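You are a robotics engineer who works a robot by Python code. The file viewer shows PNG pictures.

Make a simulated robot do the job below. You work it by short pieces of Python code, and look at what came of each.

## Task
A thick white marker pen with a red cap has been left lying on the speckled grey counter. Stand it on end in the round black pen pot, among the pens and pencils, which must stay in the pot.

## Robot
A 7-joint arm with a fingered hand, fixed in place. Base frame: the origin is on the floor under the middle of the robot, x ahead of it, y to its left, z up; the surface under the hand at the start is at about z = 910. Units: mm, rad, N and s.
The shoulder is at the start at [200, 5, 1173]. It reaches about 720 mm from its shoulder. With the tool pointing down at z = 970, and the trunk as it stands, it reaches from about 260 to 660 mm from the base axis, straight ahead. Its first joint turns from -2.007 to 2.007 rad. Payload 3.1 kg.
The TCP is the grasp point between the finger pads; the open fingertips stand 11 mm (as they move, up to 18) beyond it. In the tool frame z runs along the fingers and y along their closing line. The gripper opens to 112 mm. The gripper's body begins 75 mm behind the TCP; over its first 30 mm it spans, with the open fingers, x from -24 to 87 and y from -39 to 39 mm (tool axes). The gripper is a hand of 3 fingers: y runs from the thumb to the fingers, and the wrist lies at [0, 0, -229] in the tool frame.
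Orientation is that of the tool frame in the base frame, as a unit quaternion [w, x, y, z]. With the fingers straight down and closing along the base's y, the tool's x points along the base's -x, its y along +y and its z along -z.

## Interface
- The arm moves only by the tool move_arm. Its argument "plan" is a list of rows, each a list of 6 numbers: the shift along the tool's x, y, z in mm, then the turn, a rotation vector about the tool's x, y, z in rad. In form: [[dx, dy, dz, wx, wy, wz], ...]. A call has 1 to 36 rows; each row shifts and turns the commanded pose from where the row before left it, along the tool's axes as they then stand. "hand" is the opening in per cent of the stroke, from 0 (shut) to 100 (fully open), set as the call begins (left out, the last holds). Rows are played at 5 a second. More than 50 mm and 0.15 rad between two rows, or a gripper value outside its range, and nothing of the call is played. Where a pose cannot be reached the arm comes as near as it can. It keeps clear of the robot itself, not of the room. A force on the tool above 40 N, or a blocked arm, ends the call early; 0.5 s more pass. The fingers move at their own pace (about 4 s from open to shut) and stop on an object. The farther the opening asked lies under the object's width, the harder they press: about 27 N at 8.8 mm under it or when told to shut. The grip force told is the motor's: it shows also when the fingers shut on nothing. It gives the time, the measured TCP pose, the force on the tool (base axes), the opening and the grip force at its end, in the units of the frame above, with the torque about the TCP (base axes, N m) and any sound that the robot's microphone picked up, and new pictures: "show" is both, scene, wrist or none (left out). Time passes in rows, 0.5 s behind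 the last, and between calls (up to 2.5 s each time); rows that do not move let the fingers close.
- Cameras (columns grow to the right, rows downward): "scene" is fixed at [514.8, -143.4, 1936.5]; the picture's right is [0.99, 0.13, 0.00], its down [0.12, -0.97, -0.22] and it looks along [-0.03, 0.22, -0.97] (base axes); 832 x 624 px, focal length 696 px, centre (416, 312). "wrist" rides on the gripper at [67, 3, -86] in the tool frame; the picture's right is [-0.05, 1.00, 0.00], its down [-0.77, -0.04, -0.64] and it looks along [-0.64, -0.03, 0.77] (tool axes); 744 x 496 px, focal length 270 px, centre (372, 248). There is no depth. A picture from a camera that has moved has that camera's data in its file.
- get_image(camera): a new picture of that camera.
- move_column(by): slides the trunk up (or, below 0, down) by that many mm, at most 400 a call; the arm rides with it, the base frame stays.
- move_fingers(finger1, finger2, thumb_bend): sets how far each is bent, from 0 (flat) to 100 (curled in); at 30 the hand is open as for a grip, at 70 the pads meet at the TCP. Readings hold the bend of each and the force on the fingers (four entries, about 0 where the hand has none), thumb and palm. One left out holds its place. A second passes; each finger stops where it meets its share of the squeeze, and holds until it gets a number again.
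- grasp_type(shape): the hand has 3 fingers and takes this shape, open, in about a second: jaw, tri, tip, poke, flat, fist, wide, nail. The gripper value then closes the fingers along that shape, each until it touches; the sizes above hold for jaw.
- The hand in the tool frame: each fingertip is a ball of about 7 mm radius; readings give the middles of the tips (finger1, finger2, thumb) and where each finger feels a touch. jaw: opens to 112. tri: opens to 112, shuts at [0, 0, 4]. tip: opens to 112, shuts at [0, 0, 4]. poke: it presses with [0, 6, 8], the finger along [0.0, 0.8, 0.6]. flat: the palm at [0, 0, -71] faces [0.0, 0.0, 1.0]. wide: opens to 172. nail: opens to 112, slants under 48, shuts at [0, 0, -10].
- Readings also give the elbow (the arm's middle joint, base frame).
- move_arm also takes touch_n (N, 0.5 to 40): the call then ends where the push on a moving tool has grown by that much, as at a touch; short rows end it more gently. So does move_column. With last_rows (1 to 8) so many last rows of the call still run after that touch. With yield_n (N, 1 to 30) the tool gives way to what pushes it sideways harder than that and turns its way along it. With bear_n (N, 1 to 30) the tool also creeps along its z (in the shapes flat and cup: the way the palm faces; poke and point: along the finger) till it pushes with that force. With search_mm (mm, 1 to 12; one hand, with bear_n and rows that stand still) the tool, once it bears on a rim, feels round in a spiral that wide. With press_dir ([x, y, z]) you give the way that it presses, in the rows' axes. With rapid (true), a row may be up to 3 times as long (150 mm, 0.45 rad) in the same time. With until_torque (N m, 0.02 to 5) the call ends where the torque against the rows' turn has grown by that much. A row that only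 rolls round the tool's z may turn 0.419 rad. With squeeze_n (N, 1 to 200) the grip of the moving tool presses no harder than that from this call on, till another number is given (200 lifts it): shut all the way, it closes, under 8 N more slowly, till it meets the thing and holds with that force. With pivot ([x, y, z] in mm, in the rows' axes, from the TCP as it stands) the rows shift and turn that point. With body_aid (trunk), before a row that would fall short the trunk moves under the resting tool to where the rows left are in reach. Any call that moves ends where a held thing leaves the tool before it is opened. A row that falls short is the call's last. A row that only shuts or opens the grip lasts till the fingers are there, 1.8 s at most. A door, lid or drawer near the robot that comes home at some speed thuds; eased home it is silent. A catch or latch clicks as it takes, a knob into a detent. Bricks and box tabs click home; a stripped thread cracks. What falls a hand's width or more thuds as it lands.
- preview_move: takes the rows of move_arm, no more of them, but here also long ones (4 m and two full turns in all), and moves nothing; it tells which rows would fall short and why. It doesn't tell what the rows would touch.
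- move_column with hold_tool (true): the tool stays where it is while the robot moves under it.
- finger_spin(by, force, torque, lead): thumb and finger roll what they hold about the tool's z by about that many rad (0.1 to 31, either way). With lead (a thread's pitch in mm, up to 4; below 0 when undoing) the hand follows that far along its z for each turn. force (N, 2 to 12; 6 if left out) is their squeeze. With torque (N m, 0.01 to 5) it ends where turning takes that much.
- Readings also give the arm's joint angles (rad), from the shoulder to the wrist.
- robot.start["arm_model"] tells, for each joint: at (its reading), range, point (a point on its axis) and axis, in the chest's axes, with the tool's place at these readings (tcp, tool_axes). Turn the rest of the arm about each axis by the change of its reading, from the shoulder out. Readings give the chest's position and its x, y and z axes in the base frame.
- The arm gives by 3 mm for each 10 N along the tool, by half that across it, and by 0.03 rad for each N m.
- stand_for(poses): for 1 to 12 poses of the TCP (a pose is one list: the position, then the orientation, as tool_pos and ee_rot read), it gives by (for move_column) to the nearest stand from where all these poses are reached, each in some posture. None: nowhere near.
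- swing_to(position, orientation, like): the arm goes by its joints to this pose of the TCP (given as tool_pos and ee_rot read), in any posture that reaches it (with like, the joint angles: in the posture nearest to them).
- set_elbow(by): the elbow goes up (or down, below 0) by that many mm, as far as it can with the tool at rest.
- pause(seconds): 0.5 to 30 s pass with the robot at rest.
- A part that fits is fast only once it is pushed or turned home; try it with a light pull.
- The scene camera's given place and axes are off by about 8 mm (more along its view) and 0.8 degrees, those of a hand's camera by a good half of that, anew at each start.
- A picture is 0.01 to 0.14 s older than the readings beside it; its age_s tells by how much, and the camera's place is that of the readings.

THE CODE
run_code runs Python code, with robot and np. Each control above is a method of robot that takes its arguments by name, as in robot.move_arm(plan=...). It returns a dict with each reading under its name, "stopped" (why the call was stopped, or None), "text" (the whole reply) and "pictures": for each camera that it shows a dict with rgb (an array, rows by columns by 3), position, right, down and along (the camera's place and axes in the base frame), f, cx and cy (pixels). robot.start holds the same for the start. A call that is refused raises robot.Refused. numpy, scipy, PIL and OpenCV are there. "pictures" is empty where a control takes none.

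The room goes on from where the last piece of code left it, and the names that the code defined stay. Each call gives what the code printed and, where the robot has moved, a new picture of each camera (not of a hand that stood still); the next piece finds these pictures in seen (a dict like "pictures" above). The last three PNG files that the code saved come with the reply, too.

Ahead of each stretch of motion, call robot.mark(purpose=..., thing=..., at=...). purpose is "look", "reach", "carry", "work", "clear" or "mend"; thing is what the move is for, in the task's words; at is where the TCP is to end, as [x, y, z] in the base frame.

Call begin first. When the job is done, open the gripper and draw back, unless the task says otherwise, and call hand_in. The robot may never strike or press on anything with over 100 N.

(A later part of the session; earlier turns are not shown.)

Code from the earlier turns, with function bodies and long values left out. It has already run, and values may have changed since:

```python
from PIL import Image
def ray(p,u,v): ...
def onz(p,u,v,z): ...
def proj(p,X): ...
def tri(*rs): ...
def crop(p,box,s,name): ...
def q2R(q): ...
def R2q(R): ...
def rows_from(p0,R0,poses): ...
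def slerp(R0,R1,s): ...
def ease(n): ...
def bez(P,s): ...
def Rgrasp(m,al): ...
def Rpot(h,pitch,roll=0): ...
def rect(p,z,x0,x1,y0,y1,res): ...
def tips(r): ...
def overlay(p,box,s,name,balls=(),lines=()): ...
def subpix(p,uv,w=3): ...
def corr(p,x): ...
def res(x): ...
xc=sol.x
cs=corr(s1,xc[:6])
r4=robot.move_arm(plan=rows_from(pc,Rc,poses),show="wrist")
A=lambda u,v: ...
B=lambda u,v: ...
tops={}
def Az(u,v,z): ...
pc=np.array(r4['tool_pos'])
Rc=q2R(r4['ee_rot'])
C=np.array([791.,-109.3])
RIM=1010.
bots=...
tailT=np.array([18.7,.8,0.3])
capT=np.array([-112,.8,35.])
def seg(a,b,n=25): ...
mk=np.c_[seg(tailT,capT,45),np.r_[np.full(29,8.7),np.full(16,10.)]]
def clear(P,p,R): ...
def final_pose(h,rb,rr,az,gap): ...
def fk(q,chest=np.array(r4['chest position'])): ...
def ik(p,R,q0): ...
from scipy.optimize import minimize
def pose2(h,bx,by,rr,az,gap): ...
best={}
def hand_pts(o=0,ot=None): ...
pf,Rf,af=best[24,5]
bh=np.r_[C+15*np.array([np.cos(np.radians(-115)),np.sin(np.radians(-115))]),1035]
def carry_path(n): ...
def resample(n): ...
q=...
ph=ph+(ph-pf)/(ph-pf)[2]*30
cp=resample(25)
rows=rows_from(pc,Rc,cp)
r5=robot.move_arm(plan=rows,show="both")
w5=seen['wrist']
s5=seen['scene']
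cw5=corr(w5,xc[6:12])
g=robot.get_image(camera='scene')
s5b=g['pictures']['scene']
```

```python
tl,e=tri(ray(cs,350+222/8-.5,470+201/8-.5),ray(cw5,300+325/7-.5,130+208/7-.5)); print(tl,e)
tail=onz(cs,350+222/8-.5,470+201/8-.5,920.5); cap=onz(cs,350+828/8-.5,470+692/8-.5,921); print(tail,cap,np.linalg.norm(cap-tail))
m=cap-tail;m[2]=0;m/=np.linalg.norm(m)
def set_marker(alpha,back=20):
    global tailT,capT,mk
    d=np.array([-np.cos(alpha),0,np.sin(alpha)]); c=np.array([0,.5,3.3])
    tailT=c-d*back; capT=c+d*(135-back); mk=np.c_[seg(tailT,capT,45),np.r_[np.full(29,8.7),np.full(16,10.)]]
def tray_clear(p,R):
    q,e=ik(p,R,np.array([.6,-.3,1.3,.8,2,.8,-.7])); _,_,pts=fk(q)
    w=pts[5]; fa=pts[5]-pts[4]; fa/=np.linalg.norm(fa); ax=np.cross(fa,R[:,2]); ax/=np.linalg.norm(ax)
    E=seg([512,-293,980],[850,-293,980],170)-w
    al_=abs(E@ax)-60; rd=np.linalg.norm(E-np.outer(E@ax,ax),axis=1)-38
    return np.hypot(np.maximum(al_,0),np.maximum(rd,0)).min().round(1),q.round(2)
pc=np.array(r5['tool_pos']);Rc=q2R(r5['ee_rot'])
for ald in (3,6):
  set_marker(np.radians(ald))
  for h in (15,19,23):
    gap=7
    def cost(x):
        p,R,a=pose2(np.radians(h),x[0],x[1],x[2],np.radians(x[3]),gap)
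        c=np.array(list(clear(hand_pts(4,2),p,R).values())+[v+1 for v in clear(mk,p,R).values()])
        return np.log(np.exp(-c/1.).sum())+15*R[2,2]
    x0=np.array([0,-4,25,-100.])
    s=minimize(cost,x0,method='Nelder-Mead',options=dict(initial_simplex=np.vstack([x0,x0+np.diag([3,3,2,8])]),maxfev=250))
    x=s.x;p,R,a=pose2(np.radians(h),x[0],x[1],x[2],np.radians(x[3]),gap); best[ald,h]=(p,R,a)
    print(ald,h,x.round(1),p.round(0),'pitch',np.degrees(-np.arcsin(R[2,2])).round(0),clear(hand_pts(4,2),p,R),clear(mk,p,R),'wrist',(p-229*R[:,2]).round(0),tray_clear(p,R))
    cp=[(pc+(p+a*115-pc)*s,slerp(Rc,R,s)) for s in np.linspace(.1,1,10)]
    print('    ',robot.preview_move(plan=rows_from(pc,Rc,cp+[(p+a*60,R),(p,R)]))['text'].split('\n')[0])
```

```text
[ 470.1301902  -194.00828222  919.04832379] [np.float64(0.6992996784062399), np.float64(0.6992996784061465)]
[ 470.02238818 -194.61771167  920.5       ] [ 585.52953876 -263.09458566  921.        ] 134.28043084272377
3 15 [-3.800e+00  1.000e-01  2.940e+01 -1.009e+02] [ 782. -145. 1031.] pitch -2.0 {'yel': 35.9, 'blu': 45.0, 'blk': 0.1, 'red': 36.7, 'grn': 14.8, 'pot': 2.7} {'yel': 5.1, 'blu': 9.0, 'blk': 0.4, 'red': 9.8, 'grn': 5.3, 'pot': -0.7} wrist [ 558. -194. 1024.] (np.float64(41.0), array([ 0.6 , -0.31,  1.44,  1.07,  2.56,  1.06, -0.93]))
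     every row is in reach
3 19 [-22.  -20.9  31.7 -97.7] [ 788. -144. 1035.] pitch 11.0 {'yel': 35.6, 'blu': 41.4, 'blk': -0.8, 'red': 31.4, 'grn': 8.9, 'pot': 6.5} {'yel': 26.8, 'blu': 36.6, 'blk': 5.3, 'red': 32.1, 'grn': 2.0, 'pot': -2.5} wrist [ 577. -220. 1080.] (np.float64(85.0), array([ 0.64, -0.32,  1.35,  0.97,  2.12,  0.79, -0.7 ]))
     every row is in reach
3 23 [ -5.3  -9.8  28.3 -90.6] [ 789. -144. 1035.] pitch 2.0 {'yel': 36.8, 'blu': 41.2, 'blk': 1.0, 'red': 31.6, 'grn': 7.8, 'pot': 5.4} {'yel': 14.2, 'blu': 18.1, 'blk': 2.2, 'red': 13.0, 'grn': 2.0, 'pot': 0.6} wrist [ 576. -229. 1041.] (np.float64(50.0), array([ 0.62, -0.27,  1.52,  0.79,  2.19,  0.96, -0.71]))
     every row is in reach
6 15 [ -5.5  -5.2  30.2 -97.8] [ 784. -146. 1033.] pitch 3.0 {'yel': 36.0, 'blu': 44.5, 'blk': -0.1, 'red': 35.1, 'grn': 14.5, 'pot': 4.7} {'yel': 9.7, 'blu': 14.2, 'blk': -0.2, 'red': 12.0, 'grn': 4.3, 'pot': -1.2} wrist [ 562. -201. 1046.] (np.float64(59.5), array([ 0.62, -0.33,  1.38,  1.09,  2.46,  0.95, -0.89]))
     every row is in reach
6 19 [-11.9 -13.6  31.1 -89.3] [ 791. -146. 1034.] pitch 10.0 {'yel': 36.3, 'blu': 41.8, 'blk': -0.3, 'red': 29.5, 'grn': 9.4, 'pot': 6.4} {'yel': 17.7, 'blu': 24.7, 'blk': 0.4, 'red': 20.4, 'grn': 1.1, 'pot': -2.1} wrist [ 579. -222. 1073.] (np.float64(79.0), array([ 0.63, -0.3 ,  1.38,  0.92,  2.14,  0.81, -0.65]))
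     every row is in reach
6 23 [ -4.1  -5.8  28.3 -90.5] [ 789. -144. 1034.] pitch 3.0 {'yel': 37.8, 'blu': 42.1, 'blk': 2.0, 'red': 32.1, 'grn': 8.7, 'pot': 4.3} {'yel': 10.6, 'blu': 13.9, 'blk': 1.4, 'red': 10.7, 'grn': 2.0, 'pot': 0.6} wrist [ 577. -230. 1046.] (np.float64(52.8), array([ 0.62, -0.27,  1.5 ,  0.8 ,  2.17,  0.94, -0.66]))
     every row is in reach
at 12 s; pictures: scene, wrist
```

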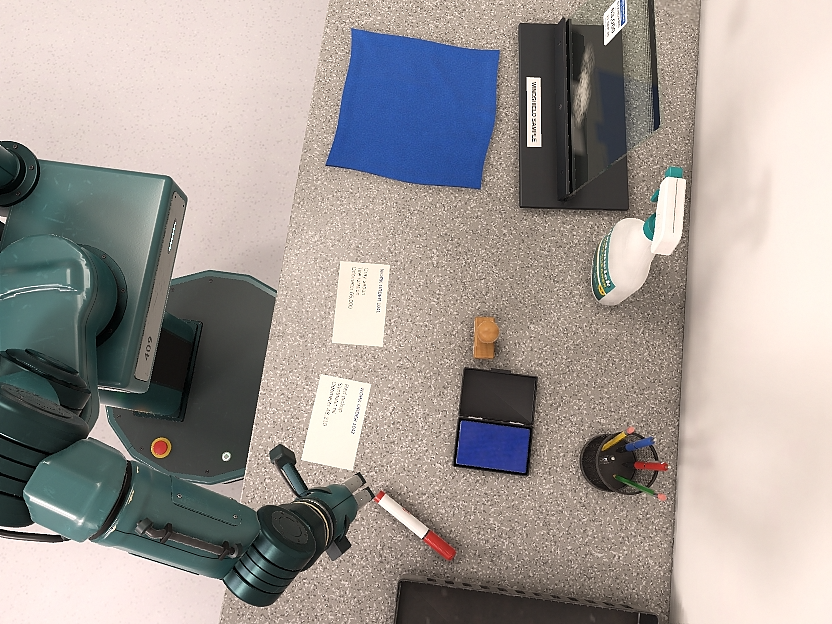

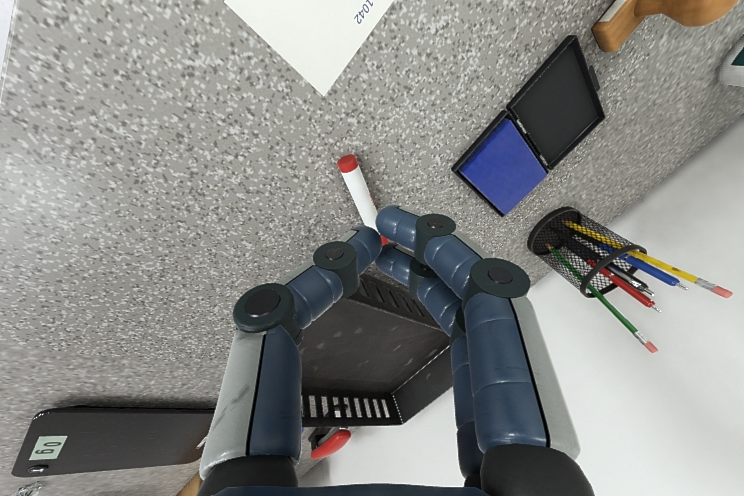

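```python
al=np.radians(3); Rg=Rgrasp(m,al)
pg=tail+m*20; pg[2]=922
ppre=pg+[0,0,30]
poses=[(bez([pc,ppre+[-5,0,45],ppre],s),slerp(Rc,Rg,min(1,s/.95))) for s in ease(8)]
rows=rows_from(pc,Rc,poses); print(np.linalg.norm(np.array(rows)[:,3:],axis=1).max())
robot.mark(purpose="mend",thing="white marker pen with a red cap",at=[float(x) for x in pg])
r6=robot.move_arm(plan=rows,hand=29,show="wrist")
print(r6['text'],ppre)
w6=r6['pictures']['wrist']; cw6=corr(w6,xc[6:12])
overlay(cw6,(290,140,470,320),6,'a.png',[(X,7) for X in tips(r6)],[[tail,cap]])
```

```text
0.06700234826047502
t: 14.2
tool_pos: [487.0, -205.1, 952.6]
ee_rot: [0.025, 0.266, 0.964, -0.008]
contact_force: [-0.2, -0.5, -0.4]
ft_torque: [-0.02, 0.0, 0.01]
grip_width: 32.7
grasp_force: 0.1
shape: jaw
bend: [59.0, 58.0, 58.0]
finger forces: [0.0, 0.0, 0.0, 0.0, 0.0, 0.0]
fingertips: [[9.7, 23.0, 3.4], [-10.1, 23.2, 3.9], [0.2, -24.2, 2.6]]
joint angles: [1.079, -0.869, 0.763, 1.689, -0.031, 0.637, -1.218]
elbow: [309.1, -163.0, 1337.0]
joints allow a turn about the tool's z of: [4.363, -1.745]
trunk travel left (down, up): [-767.0, 223.0]
chest position: [1.7, -0.2, 1189.8]
chest axes: [[1.0, 0.0, -0.0013], [0.0, 1.0, 0.0005], [0.0013, -0.0005, 1.0]] [ 487.22637696 -204.81686702  952.        ]
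at 14 s; pictures: scene, wrist, a.png
```

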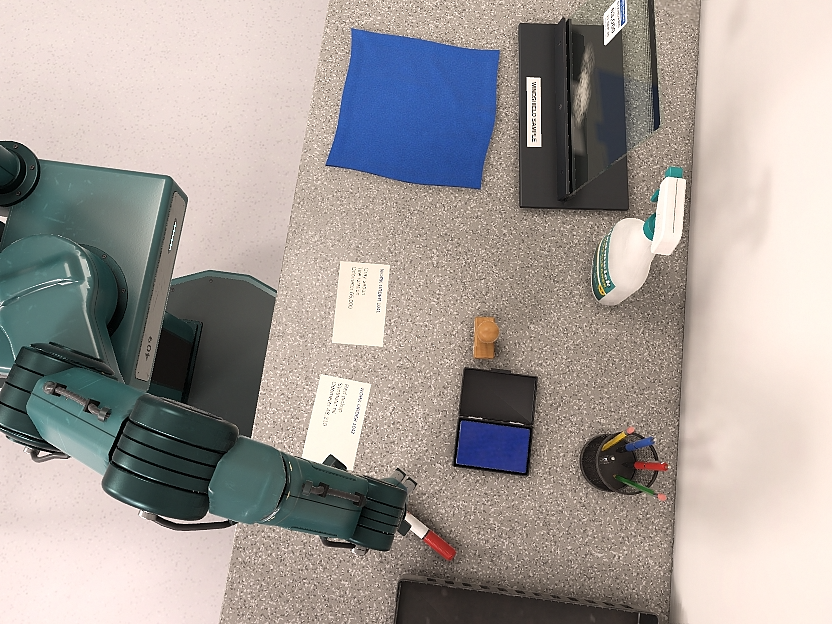

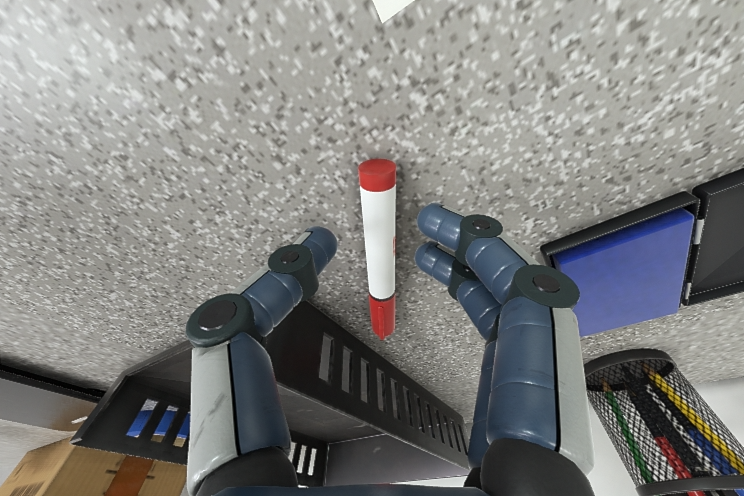

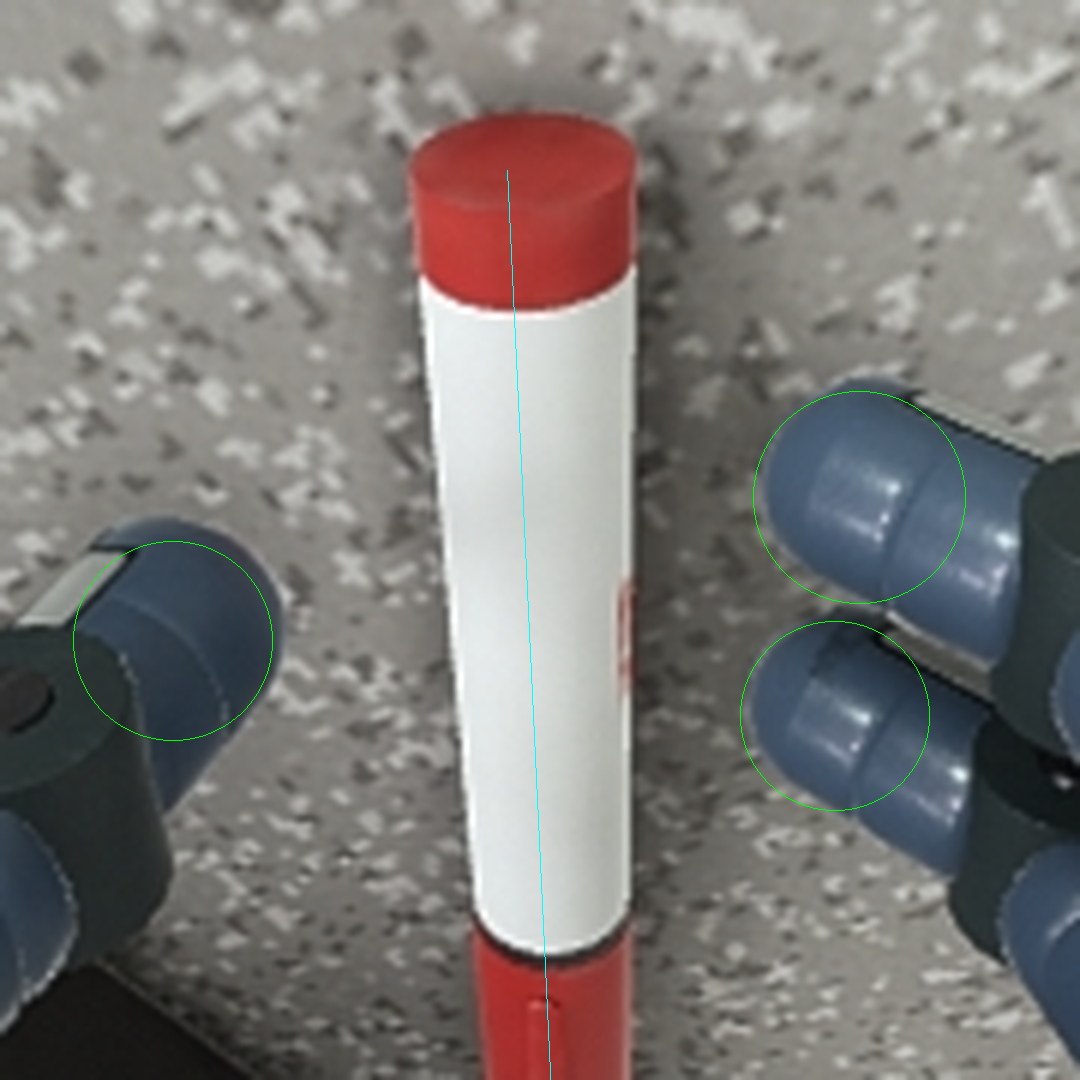

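```python
tl,e=tri(ray(cs,350+222/8-.5,470+201/8-.5),ray(cw5,300+325/7-.5,130+208/7-.5),ray(cw6,290+523/6-.5,140+161/6-.5)); print(tl,e)
pc=np.array(r6['tool_pos']);Rc=q2R(r6['ee_rot'])
pt=pg+Rg[:,1]*0.9; pt[2]=919.5
zs=[947,941,935,930,926.5,924.5,923.3,922.3,921.3,920.4,919.5]
poses=[(np.r_[pc[:2]+(pt-pc)[:2]*min(1,(i+1)/4),z],Rg) for i,z in enumerate(zs)]
robot.mark(purpose="mend",thing="white marker pen with a red cap",at=[float(pt[0]),float(pt[1]),922.])
r7=robot.move_arm(plan=rows_from(pc,Rc,poses),hand=24,touch_n=2,show="wrist")
print(r7['text'],pt); print(tips(r7))
w7=r7['pictures']['wrist']; cw7=corr(w7,xc[6:12])
overlay(cw7,(290,170,470,350),6,'a.png',[(X,7) for X in tips(r7)],[[tl,cap]])
```

```text
[ 470.23588193 -193.83811511  919.31768525] [np.float64(0.8759998221782869), np.float64(0.5496780858295068), np.float64(0.41038278369827547)]
t: 16.9
tool_pos: [487.4, -201.4, 922.7]
ee_rot: [0.025, 0.261, 0.965, -0.007]
contact_force: [0.7, -0.5, 3.0]
ft_torque: [0.08, -0.01, 0.0]
grip_width: 26.1
grasp_force: 0.1
shape: jaw
bend: [61.0, 60.0, 61.0]
finger forces: [2.7, 0.0, 0.1, 0.0, 0.0, 0.0]
fingertips: [[10.4, 20.2, 4.5], [-10.2, 20.7, 4.2], [-0.1, -20.8, 4.1]]
touch: [[15.3, 20.5, 12.0], -, -]
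joint angles: [1.066, -0.862, 0.852, 1.682, -0.031, 0.557, -1.22]
elbow: [323.5, -164.0, 1320.5]
joints allow a turn about the tool's z of: [4.538, -1.745]
trunk travel left (down, up): [-767.0, 223.0]
chest position: [1.6, -0.1, 1189.8]
chest axes: [[1.0, 0.0, -0.0011], [0.0, 1.0, 0.0004], [0.0011, -0.0004, 1.0]]
stopped in row 10: the force on the tool changed by as much as was asked; the commanded pose now lies on the row's line, as far along as the tool got [ 487.68533895 -204.04268752  919.5       ]
[[ 488.81277854 -178.83848323  917.65698326]
 [ 506.81915642 -188.76810464  919.02554989]
 [ 477.18443671 -219.52341553  918.62028479]]
at 17 s; pictures: scene, wrist, a.png
```

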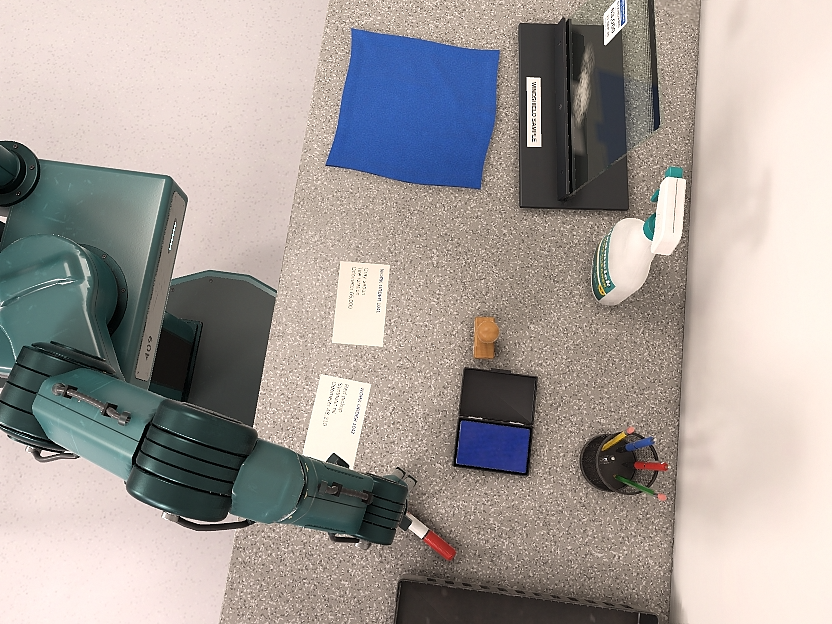

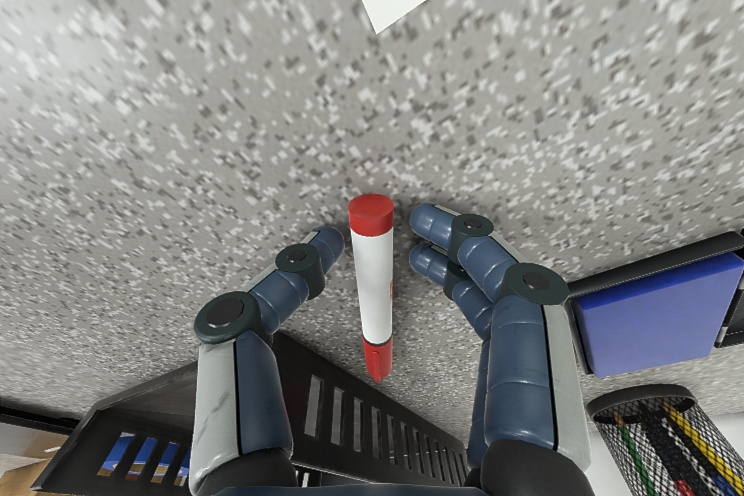

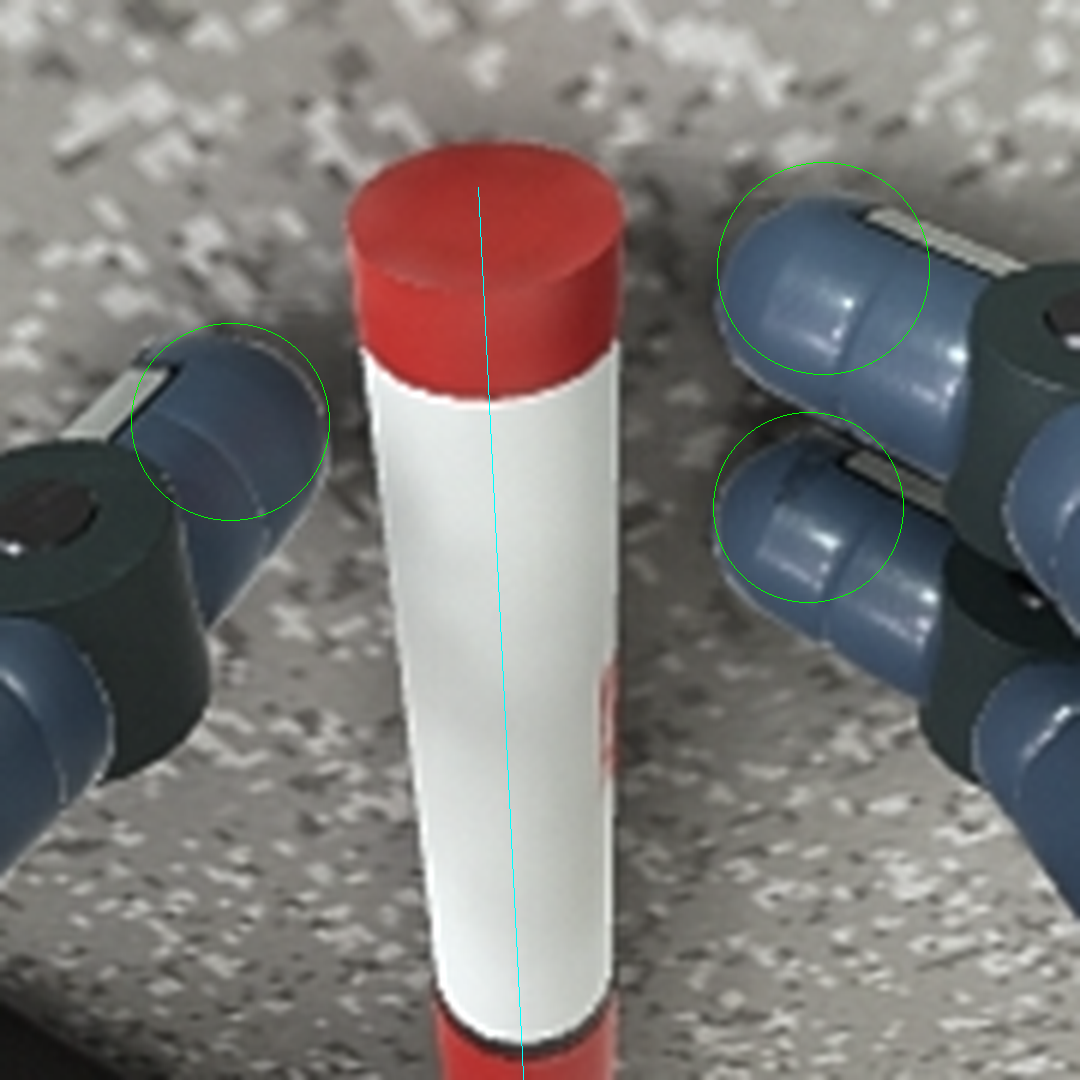

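```python
robot.mark(purpose="mend",thing="white marker pen with a red cap",at=[487.5,-203.,922.5])
r8=robot.move_arm(plan=[[0,0,0,0,0,0]]*6,hand=0,squeeze_n=8,bear_n=2.5,show="wrist")
print(r8['text']); print(tips(r8))
w8=r8['pictures']['wrist']; cw8=corr(w8,xc[6:12])
overlay(cw8,(290,170,470,390),5,'a.png',[(X,7) for X in tips(r8)],[[tl,cap]])
```

```text
t: 19.1
tool_pos: [487.5, -201.1, 922.6]
ee_rot: [0.025, 0.261, 0.965, -0.007]
contact_force: [0.0, 0.5, 2.3]
mean force: [0.45, 0.53, 1.71]
ft_torque: [0.03, -0.01, 0.03]
grip_width: 11.7
grasp_force: 7.8
shape: jaw
bend: [65.0, 65.0, 67.0]
finger forces: [5.9, 3.9, 0.1, 0.0, 7.8, 0.0]
fingertips: [[9.6, 14.9, 4.3], [-9.7, 13.4, 4.1], [-0.6, -12.1, 3.5]]
touch: [[10.8, 10.4, 6.8], [-10.4, 9.2, 3.8], [-0.7, -6.3, 3.0]]
joint angles: [1.066, -0.86, 0.853, 1.681, -0.031, 0.557, -1.22]
elbow: [322.3, -162.9, 1319.3]
joints allow a turn about the tool's z of: [4.538, -1.745]
trunk travel left (down, up): [-767.0, 223.0]
chest position: [0.0, -0.5, 1188.3]
chest axes: [[1.0, 0.0, -0.0012], [0.0, 1.0, 0.0003], [0.0012, -0.0003, 1.0]]
[[ 486.92229755 -183.51327973  917.80067399]
 [ 502.80373113 -194.51850163  919.00282154]
 [ 482.07434331 -211.94529909  919.14142557]]
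at 19 s; pictures: scene, wrist, a.png
```

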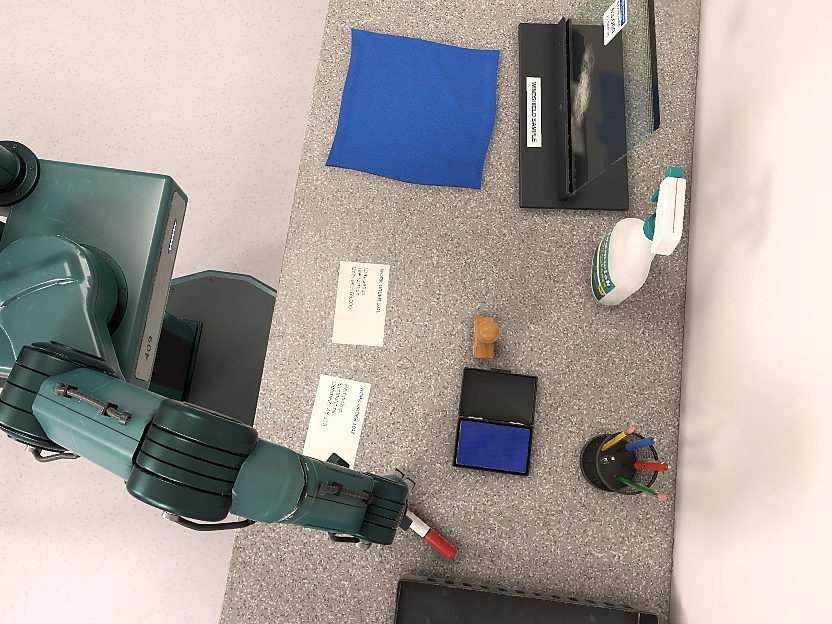

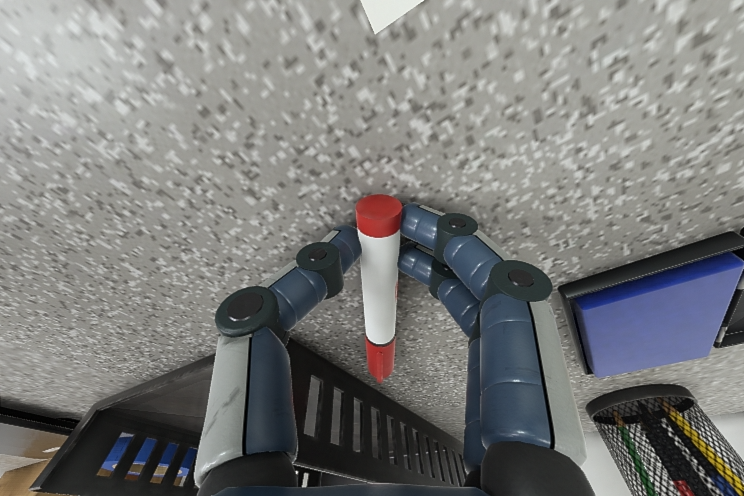

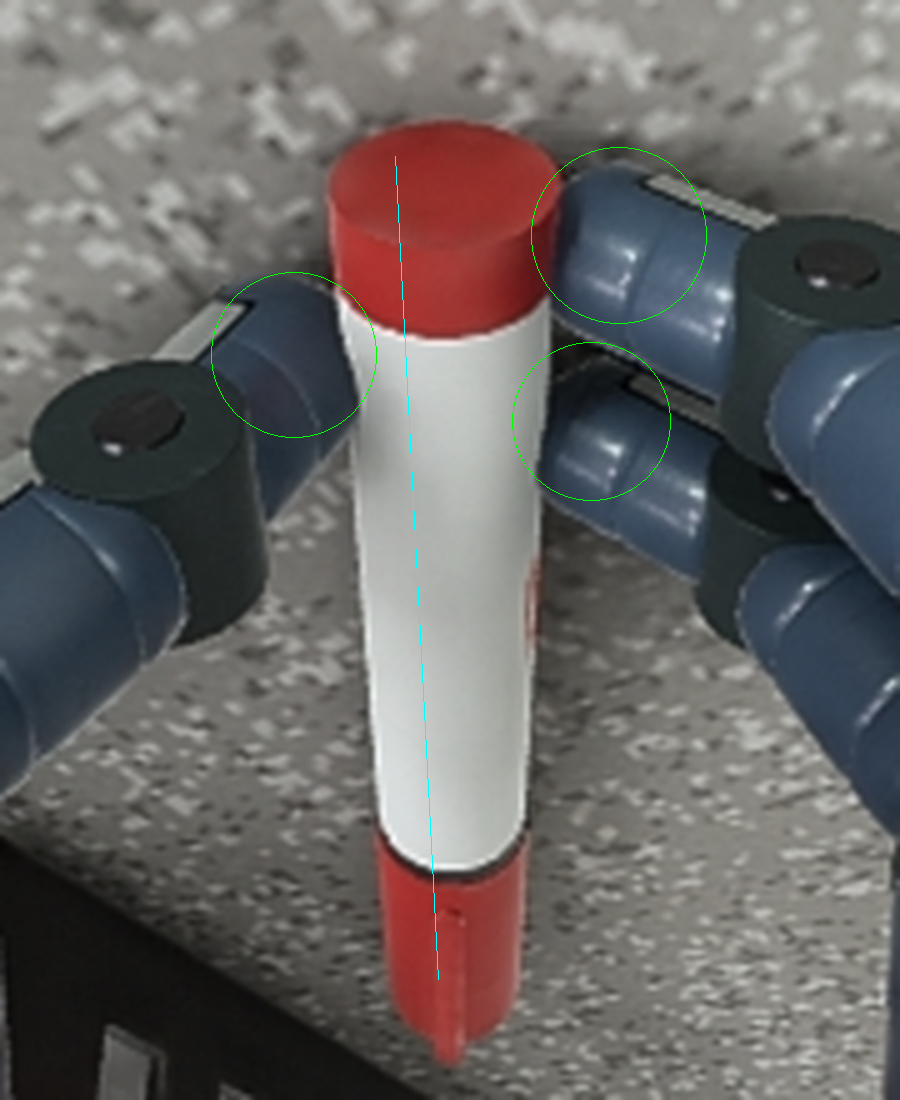

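```python
pc=np.array(r8['tool_pos']);Rc=q2R(r8['ee_rot'])
robot.mark(purpose="carry",thing="white marker pen with a red cap",at=[785.,-143.,1034.])
poses=[(pc+np.array([0,0,d]),Rc) for d in (5,12,20,28,36,44)]
r9=robot.move_arm(plan=rows_from(pc,Rc,poses),show="wrist")
print(r9['text'])
w9=r9['pictures']['wrist']
Image.fromarray(np.hstack([w['rgb'][180:400,310:450] for w in (w8,w9)])).resize((1400,1100),Image.LANCZOS).save('a.png')
```

```text
t: 21.4
tool_pos: [486.4, -201.7, 966.7]
ee_rot: [0.025, 0.261, 0.965, -0.007]
contact_force: [0.1, 0.4, 0.1]
ft_torque: [0.01, 0.0, 0.0]
grip_width: 11.7
grasp_force: 8.8
shape: jaw
bend: [65.0, 65.0, 67.0]
finger forces: [4.3, 3.8, 0.0, 0.1, 8.0, 0.0]
fingertips: [[9.6, 14.9, 4.3], [-9.7, 13.4, 4.1], [-0.6, -12.1, 3.5]]
touch: [[10.3, 10.3, 3.7], [-9.7, 9.2, 3.6], [-0.9, -7.2, 4.9]]
joint angles: [1.066, -0.86, 0.717, 1.707, -0.028, 0.665, -1.223]
elbow: [300.9, -158.5, 1346.7]
joints allow a turn about the tool's z of: [4.363, -1.745]
trunk travel left (down, up): [-767.0, 223.0]
chest position: [0.1, -0.8, 1188.3]
chest axes: [[1.0, 0.0, -0.0013], [0.0, 1.0, 0.0005], [0.0013, -0.0005, 1.0]]
at 21 s; pictures: scene, wrist, a.png
```

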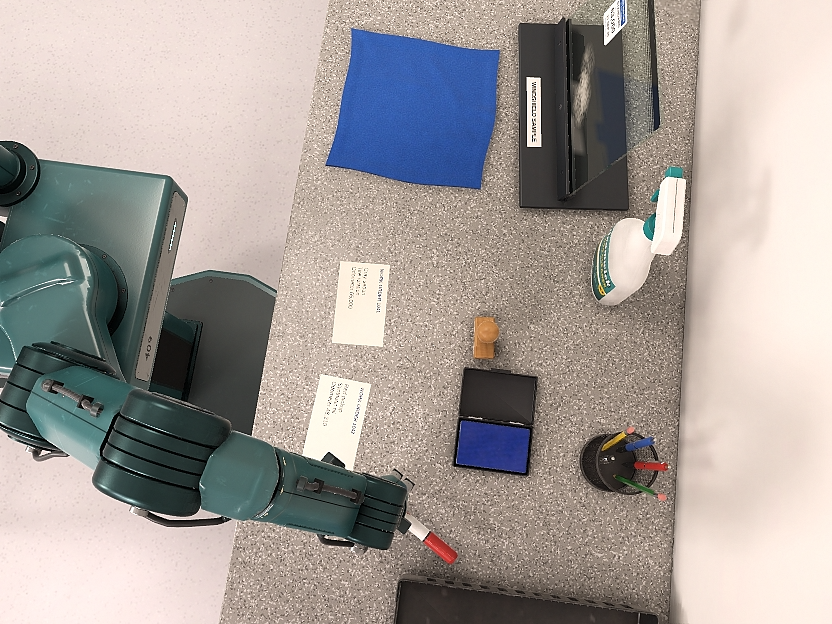

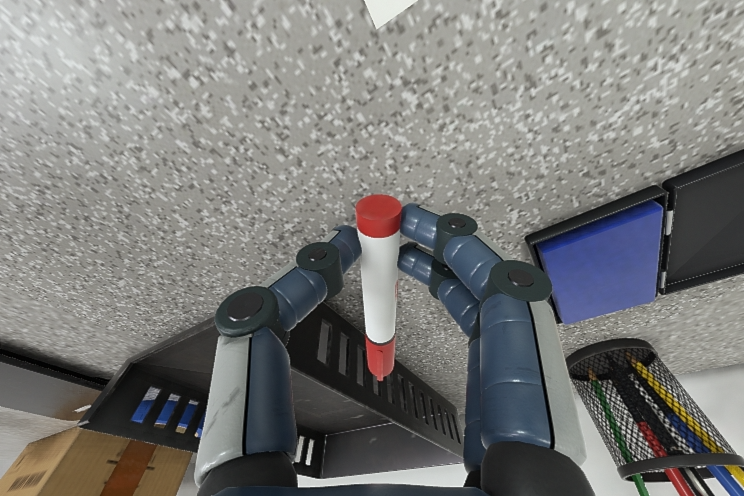

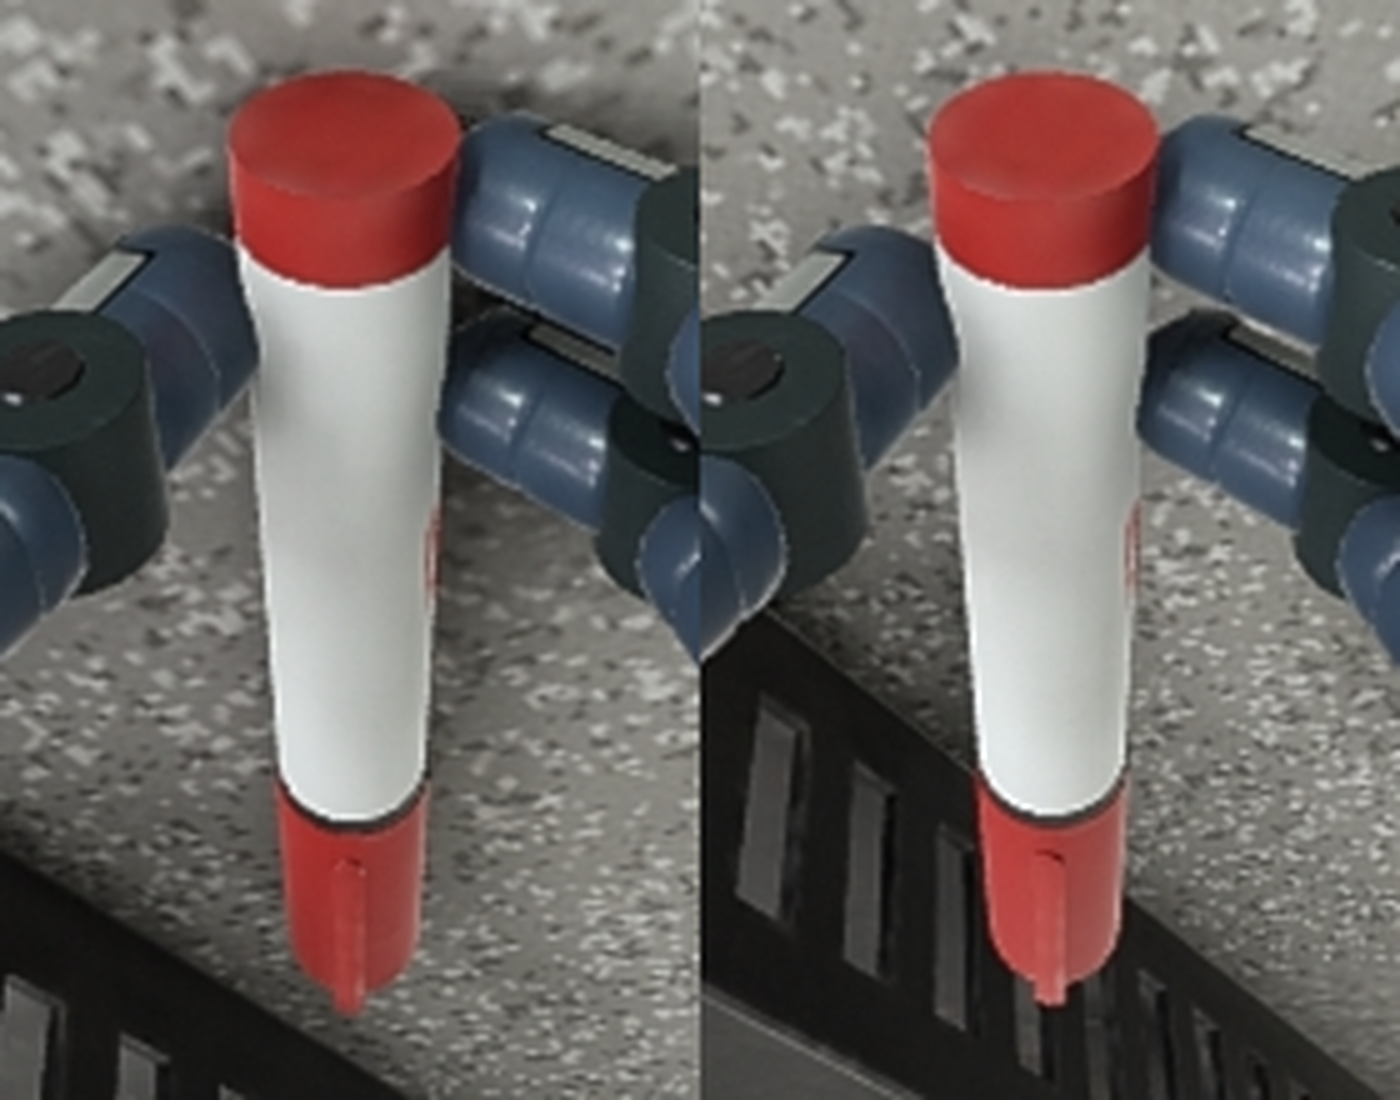

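```python
w9=seen['wrist']; s9=seen['scene']; cw9=corr(w9,xc[6:12])
pc=np.array(r9['tool_pos']);Rc=q2R(r9['ee_rot'])
def tool_ray(c,u,v,p,R):
    o,d=ray(c,u,v); return R.T@(o-p),R.T@d
o,d=tool_ray(cw9,310+344/5-.5,180+135/5-.5,pc,Rc); tailT=o+d*(2.4-o[2])/d[2]
o,d=tool_ray(cw9,310+352/5-.5,180+948/5-.5,pc,Rc)
b=d@(o-tailT); t=-b+np.sqrt(b*b-(o-tailT)@(o-tailT)+134.8**2); capT=o+d*t
print(tailT,capT,np.degrees(np.arctan2((capT-tailT)[2],-(capT-tailT)[0])))
mk=np.c_[seg(tailT,capT,45),np.r_[np.full(29,8.7),np.full(16,10.)]]
def circ(z,r=40.5): return [np.r_[C+r*np.array([np.cos(t),np.sin(t)]),z] for t in np.linspace(0,2*np.pi,49)]
def potlines(): return [circ(RIM),circ(910)]+[[bots[k],tops[k]] for k in tops]
overlay(cw5,(510,190,744,370),5,'a.png',[],potlines())
overlay(cw9,(550,320,744,496),5,'b.png',[],potlines())
for h in (22,25,28):
    gap=7
    def cost(x):
        p,R,a=pose2(np.radians(h),x[0],x[1],x[2],np.radians(x[3]),gap)
        c=np.array(list(clear(hand_pts(4,2),p,R).values())+[v+1 for v in clear(mk,p,R).values()])
        return np.log(np.exp(-c/1.).sum())+4*R[2,2]
    x0=np.array([0,-4,25,-100.])
    s=minimize(cost,x0,method='Nelder-Mead',options=dict(initial_simplex=np.vstack([x0,x0+np.diag([3,3,2,8])]),maxfev=250))
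    x=s.x;p,R,a=pose2(np.radians(h),x[0],x[1],x[2],np.radians(x[3]),gap); best['n',h]=(p,R,a)
    print(h,x.round(1),p.round(0),'pitch',np.degrees(-np.arcsin(R[2,2])).round(0),clear(hand_pts(4,2),p,R),clear(mk,p,R),'wrist',(p-229*R[:,2]).round(0),tray_clear(p,R))
    cp=[(pc+(p+a*115-pc)*s,slerp(Rc,R,s)) for s in np.linspace(.1,1,10)]
    print('    ',robot.preview_move(plan=rows_from(pc,Rc,cp+[(p+a*60,R),(p,R),(p+[3,-3,-5],R)]))['text'].split('\n')[0])
```

```text
[19.53145454  0.85680971  2.4       ] [-115.10830177   -2.46319119    8.07041566] 2.4116131140727304
22 [  -0.8   -1.5   27.4 -104.6] [ 779. -143. 1032.] pitch -6.0 {'yel': 37.6, 'blu': 44.8, 'blk': 2.3, 'red': 39.4, 'grn': 12.9, 'pot': 3.5} {'yel': 7.6, 'blu': 8.6, 'blk': 3.5, 'red': 6.9, 'grn': 4.3, 'pot': 1.3} wrist [ 564. -216. 1007.] (np.float64(21.4), array([ 0.61, -0.29,  1.58,  0.83,  2.4 ,  1.11, -0.88]))
     every row is in reach
25 [  -0.8   -3.3   26.7 -101.5] [ 781. -142. 1033.] pitch -6.0 {'yel': 37.8, 'blu': 43.8, 'blk': 2.8, 'red': 38.2, 'grn': 10.4, 'pot': 4.2} {'yel': 9.2, 'blu': 10.1, 'blk': 3.8, 'red': 7.0, 'grn': 3.2, 'pot': 2.1} wrist [ 570. -229. 1010.] (np.float64(23.5), array([ 0.6 , -0.24,  1.64,  0.69,  2.27,  1.09, -0.79]))
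     every row is in reach
28 [  -0.9   -2.9   26.  -101. ] [ 782. -142. 1033.] pitch -6.0 {'yel': 38.1, 'blu': 43.6, 'blk': 3.6, 'red': 38.3, 'grn': 8.8, 'pot': 4.2} {'yel': 8.8, 'blu': 9.9, 'blk': 3.6, 'red': 7.1, 'grn': 3.5, 'pot': 2.8} wrist [ 576. -239. 1009.] (np.float64(20.2), array([ 0.53, -0.14,  1.73,  0.49,  2.15,  1.08, -0.65]))
     every row is in reach
at 21 s; pictures: scene, wrist, a.png, b.png
```

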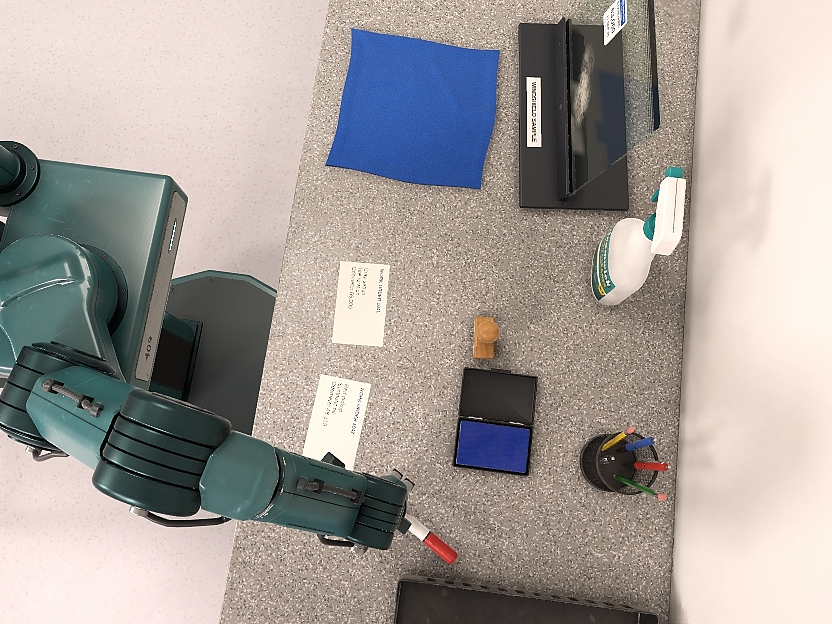

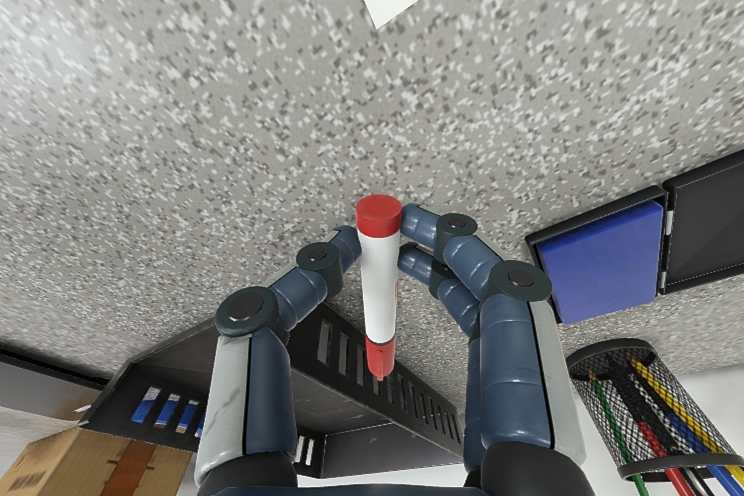

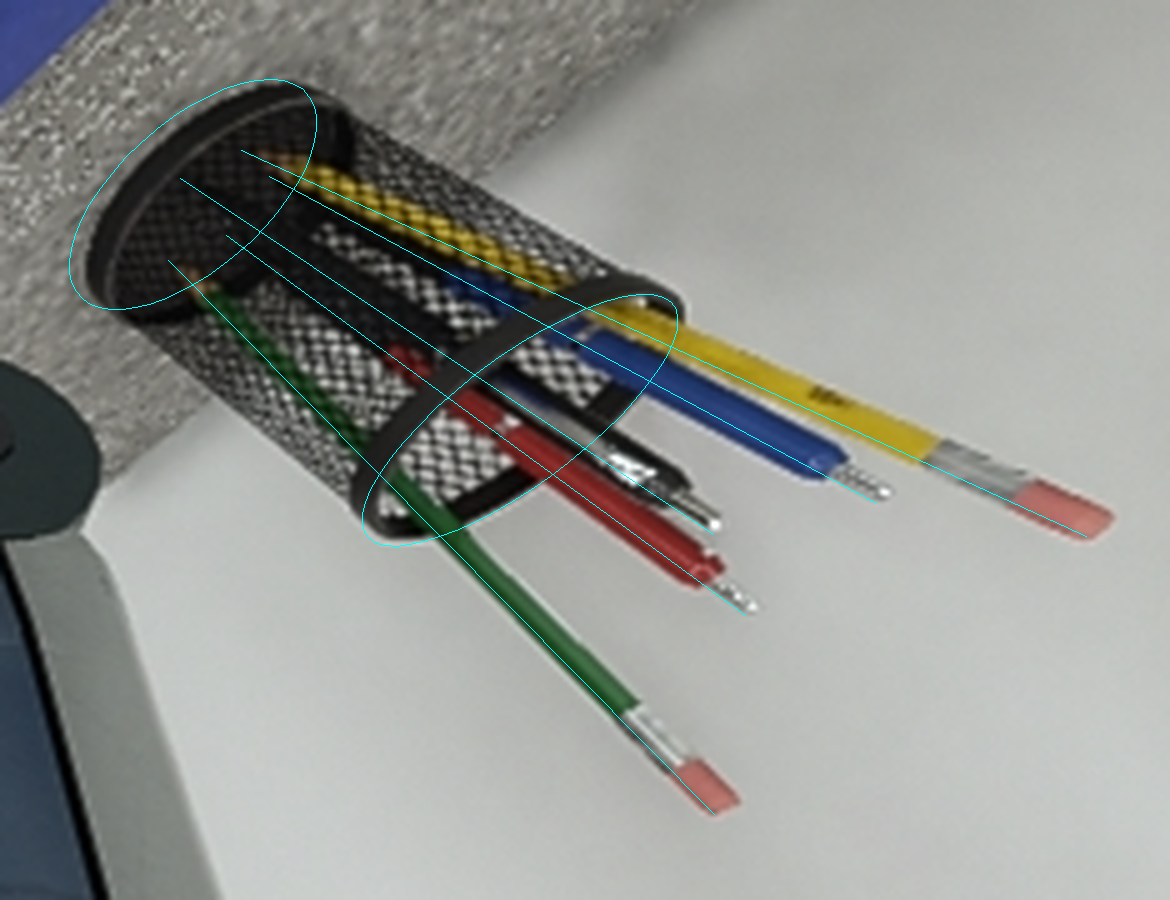

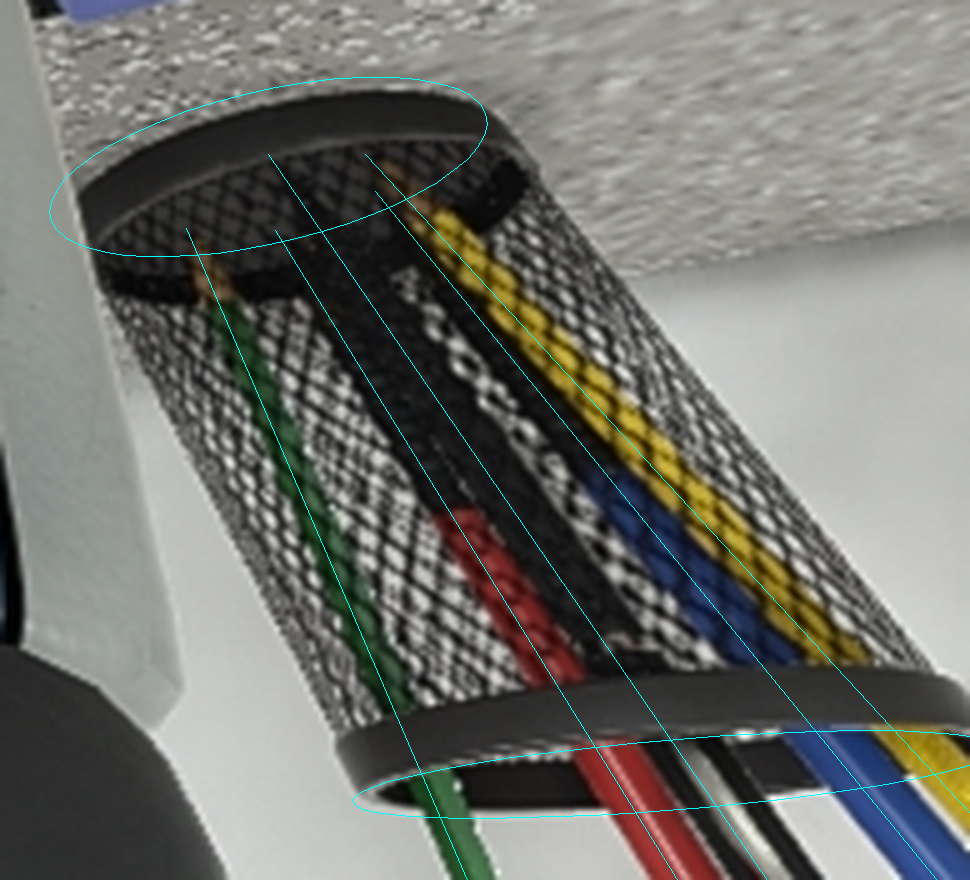

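```python
pf,Rf,af=pose2(np.radians(24),-2.5,-5,27,np.radians(-97),7)
print(pf,np.degrees(-np.arcsin(Rf[2,2])),clear(hand_pts(4,2),pf,Rf),clear(mk,pf,Rf),tray_clear(pf,Rf))
bh=np.r_[C+16*np.array([np.cos(np.radians(-115)),np.sin(np.radians(-115))]),1062]
ph=bh-Rf@capT
def carry_path(n):
    Pc=[pc,pc+[15,15,120],ph+[-100,-65,10],ph]
    out=[]
    for s in ease(n):
        u=np.clip(s/0.92,0,1); u=.25*u+.75*(3*u*u-2*u**3)
        out.append((bez(Pc,s),slerp(Rc,Rf,u)))
    return out
cp=resample(30); rows=rows_from(pc,Rc,cp); q=np.array(r9['joint angles'])
for (p,R),rw in zip(cp,rows):
    q,e=ik(p,R,q)
    print(p.round(0),'tip',(p+R@capT).round(0),round(np.linalg.norm(rw[:3])),round(np.linalg.norm(rw[3:]),3),q.round(2),min(clear(mk,p,R).values()))
print(robot.preview_move(plan=rows_from(pc,Rc,cp+[(pf,Rf)]))['text'])
```

```text
[ 784.36809043 -142.85877888 1033.75170481] -3.2385029428902468 {'yel': 37.3, 'blu': 42.6, 'blk': 1.8, 'red': 35.4, 'grn': 9.1, 'pot': 4.8} {'yel': 10.2, 'blu': 12.5, 'blk': 2.5, 'red': 9.0, 'grn': 2.9, 'pot': 1.9} (np.float64(33.4), array([ 0.61, -0.26,  1.58,  0.74,  2.26,  1.04, -0.78]))
[ 488. -200.  978.] tip [ 585. -262.  974.] 11 0.028 [ 1.06 -0.85  0.7   1.68  0.    0.72 -1.24] 205.5
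[ 493. -199.  995.] tip [ 587. -265.  988.] 18 0.073 [ 1.05 -0.82  0.68  1.63  0.08  0.8  -1.26] 205.7
[ 500. -198. 1012.] tip [ 590. -269.  999.] 18 0.098 [ 1.04 -0.77  0.68  1.56  0.16  0.9  -1.29] 206.4
[ 506. -197. 1024.] tip [ 592. -273. 1006.] 15 0.097 [ 1.04 -0.72  0.69  1.49  0.24  0.99 -1.29] 207.1
[ 514. -197. 1036.] tip [ 594. -277. 1012.] 14 0.103 [ 1.02 -0.67  0.71  1.41  0.31  1.07 -1.29] 207.7
[ 522. -197. 1047.] tip [ 596. -279. 1016.] 14 0.11 [ 1.01 -0.62  0.73  1.34  0.38  1.15 -1.27] 208.1
[ 529. -197. 1057.] tip [ 598. -281. 1019.] 12 0.104 [ 1.   -0.57  0.76  1.27  0.45  1.22 -1.24] 207.7
[ 537. -197. 1066.] tip [ 600. -283. 1021.] 12 0.102 [ 0.99 -0.52  0.79  1.21  0.52  1.27 -1.21] 206.2
[ 545. -197. 1074.] tip [ 602. -283. 1023.] 12 0.108 [ 0.97 -0.48  0.82  1.15  0.59  1.33 -1.17] 203.7
[ 553. -197. 1082.] tip [ 605. -282. 1023.] 11 0.102 [ 0.96 -0.44  0.85  1.11  0.66  1.37 -1.13] 200.5
[ 562. -197. 1090.] tip [ 607. -280. 1024.] 11 0.106 [ 0.95 -0.4   0.88  1.07  0.73  1.4  -1.08] 196.5
[ 571. -197. 1097.] tip [ 610. -277. 1024.] 12 0.109 [ 0.94 -0.37  0.91  1.04  0.81  1.42 -1.04] 191.8
[ 579. -196. 1103.] tip [ 613. -274. 1025.] 10 0.099 [ 0.94 -0.35  0.93  1.02  0.87  1.43 -0.99] 186.9
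[ 588. -196. 1110.] tip [ 617. -269. 1025.] 12 0.112 [ 0.93 -0.33  0.95  1.01  0.95  1.43 -0.95] 180.0
[ 597. -196. 1116.] tip [ 621. -264. 1026.] 11 0.1 [ 0.93 -0.32  0.96  1.02  1.03  1.43 -0.91] 173.8
[ 607. -196. 1122.] tip [ 626. -257. 1027.] 12 0.112 [ 0.93 -0.31  0.97  1.04  1.11  1.41 -0.87] 166.6
[ 617. -195. 1129.] tip [ 632. -249. 1028.] 12 0.11 [ 0.92 -0.3   0.98  1.06  1.2   1.39 -0.85] 159.2
[ 626. -194. 1134.] tip [ 638. -242. 1029.] 10 0.096 [ 0.92 -0.3   0.98  1.1   1.28  1.36 -0.83] 151.8
[ 637. -194. 1139.] tip [ 645. -233. 1031.] 12 0.105 [ 0.92 -0.3   0.97  1.14  1.36  1.33 -0.81] 141.8
[ 648. -192. 1145.] tip [ 654. -223. 1034.] 13 0.112 [ 0.91 -0.31  0.97  1.18  1.46  1.3  -0.79] 129.6
[ 658. -191. 1149.] tip [ 662. -214. 1036.] 11 0.095 [ 0.9  -0.31  0.97  1.22  1.55  1.27 -0.79] 118.0
[ 671. -190. 1154.] tip [ 673. -203. 1040.] 13 0.109 [ 0.89 -0.32  0.96  1.27  1.66  1.24 -0.78] 103.9
[ 683. -188. 1159.] tip [ 684. -193. 1043.] 13 0.099 [ 0.87 -0.32  0.96  1.3   1.76  1.21 -0.78] 90.3
[ 696. -185. 1163.] tip [ 698. -181. 1048.] 15 0.104 [ 0.85 -0.33  0.96  1.33  1.87  1.18 -0.77] 75.5
[ 711. -181. 1167.] tip [ 713. -169. 1053.] 16 0.1 [ 0.82 -0.33  0.96  1.35  1.99  1.15 -0.77] 59.5
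[ 728. -176. 1171.] tip [ 731. -156. 1057.] 18 0.092 [ 0.78 -0.34  0.97  1.35  2.09  1.11 -0.76] 39.0
[ 745. -170. 1173.] tip [ 749. -144. 1061.] 19 0.07 [ 0.74 -0.33  0.99  1.32  2.18  1.07 -0.74] 20.7
[ 762. -163. 1174.] tip [ 766. -134. 1063.] 18 0.025 [ 0.7  -0.32  1.02  1.25  2.21  1.03 -0.71] 11.2
[ 774. -156. 1174.] tip [ 778. -127. 1062.] 14 0.0 [ 0.67 -0.31  1.06  1.18  2.2   1.   -0.69] 11.6
[ 780. -152. 1174.] tip [ 784. -124. 1062.] 7 0.0 [ 0.66 -0.3   1.08  1.14  2.2   0.98 -0.67] 13.8
every row is in reach
fingertips at the last pose, as now bent (base frame): [[795.0, -156.0, 1042.0], [794.0, -153.0, 1022.0], [784.0, -131.0, 1037.0]]
at 21 s; pictures: scene, wrist
```

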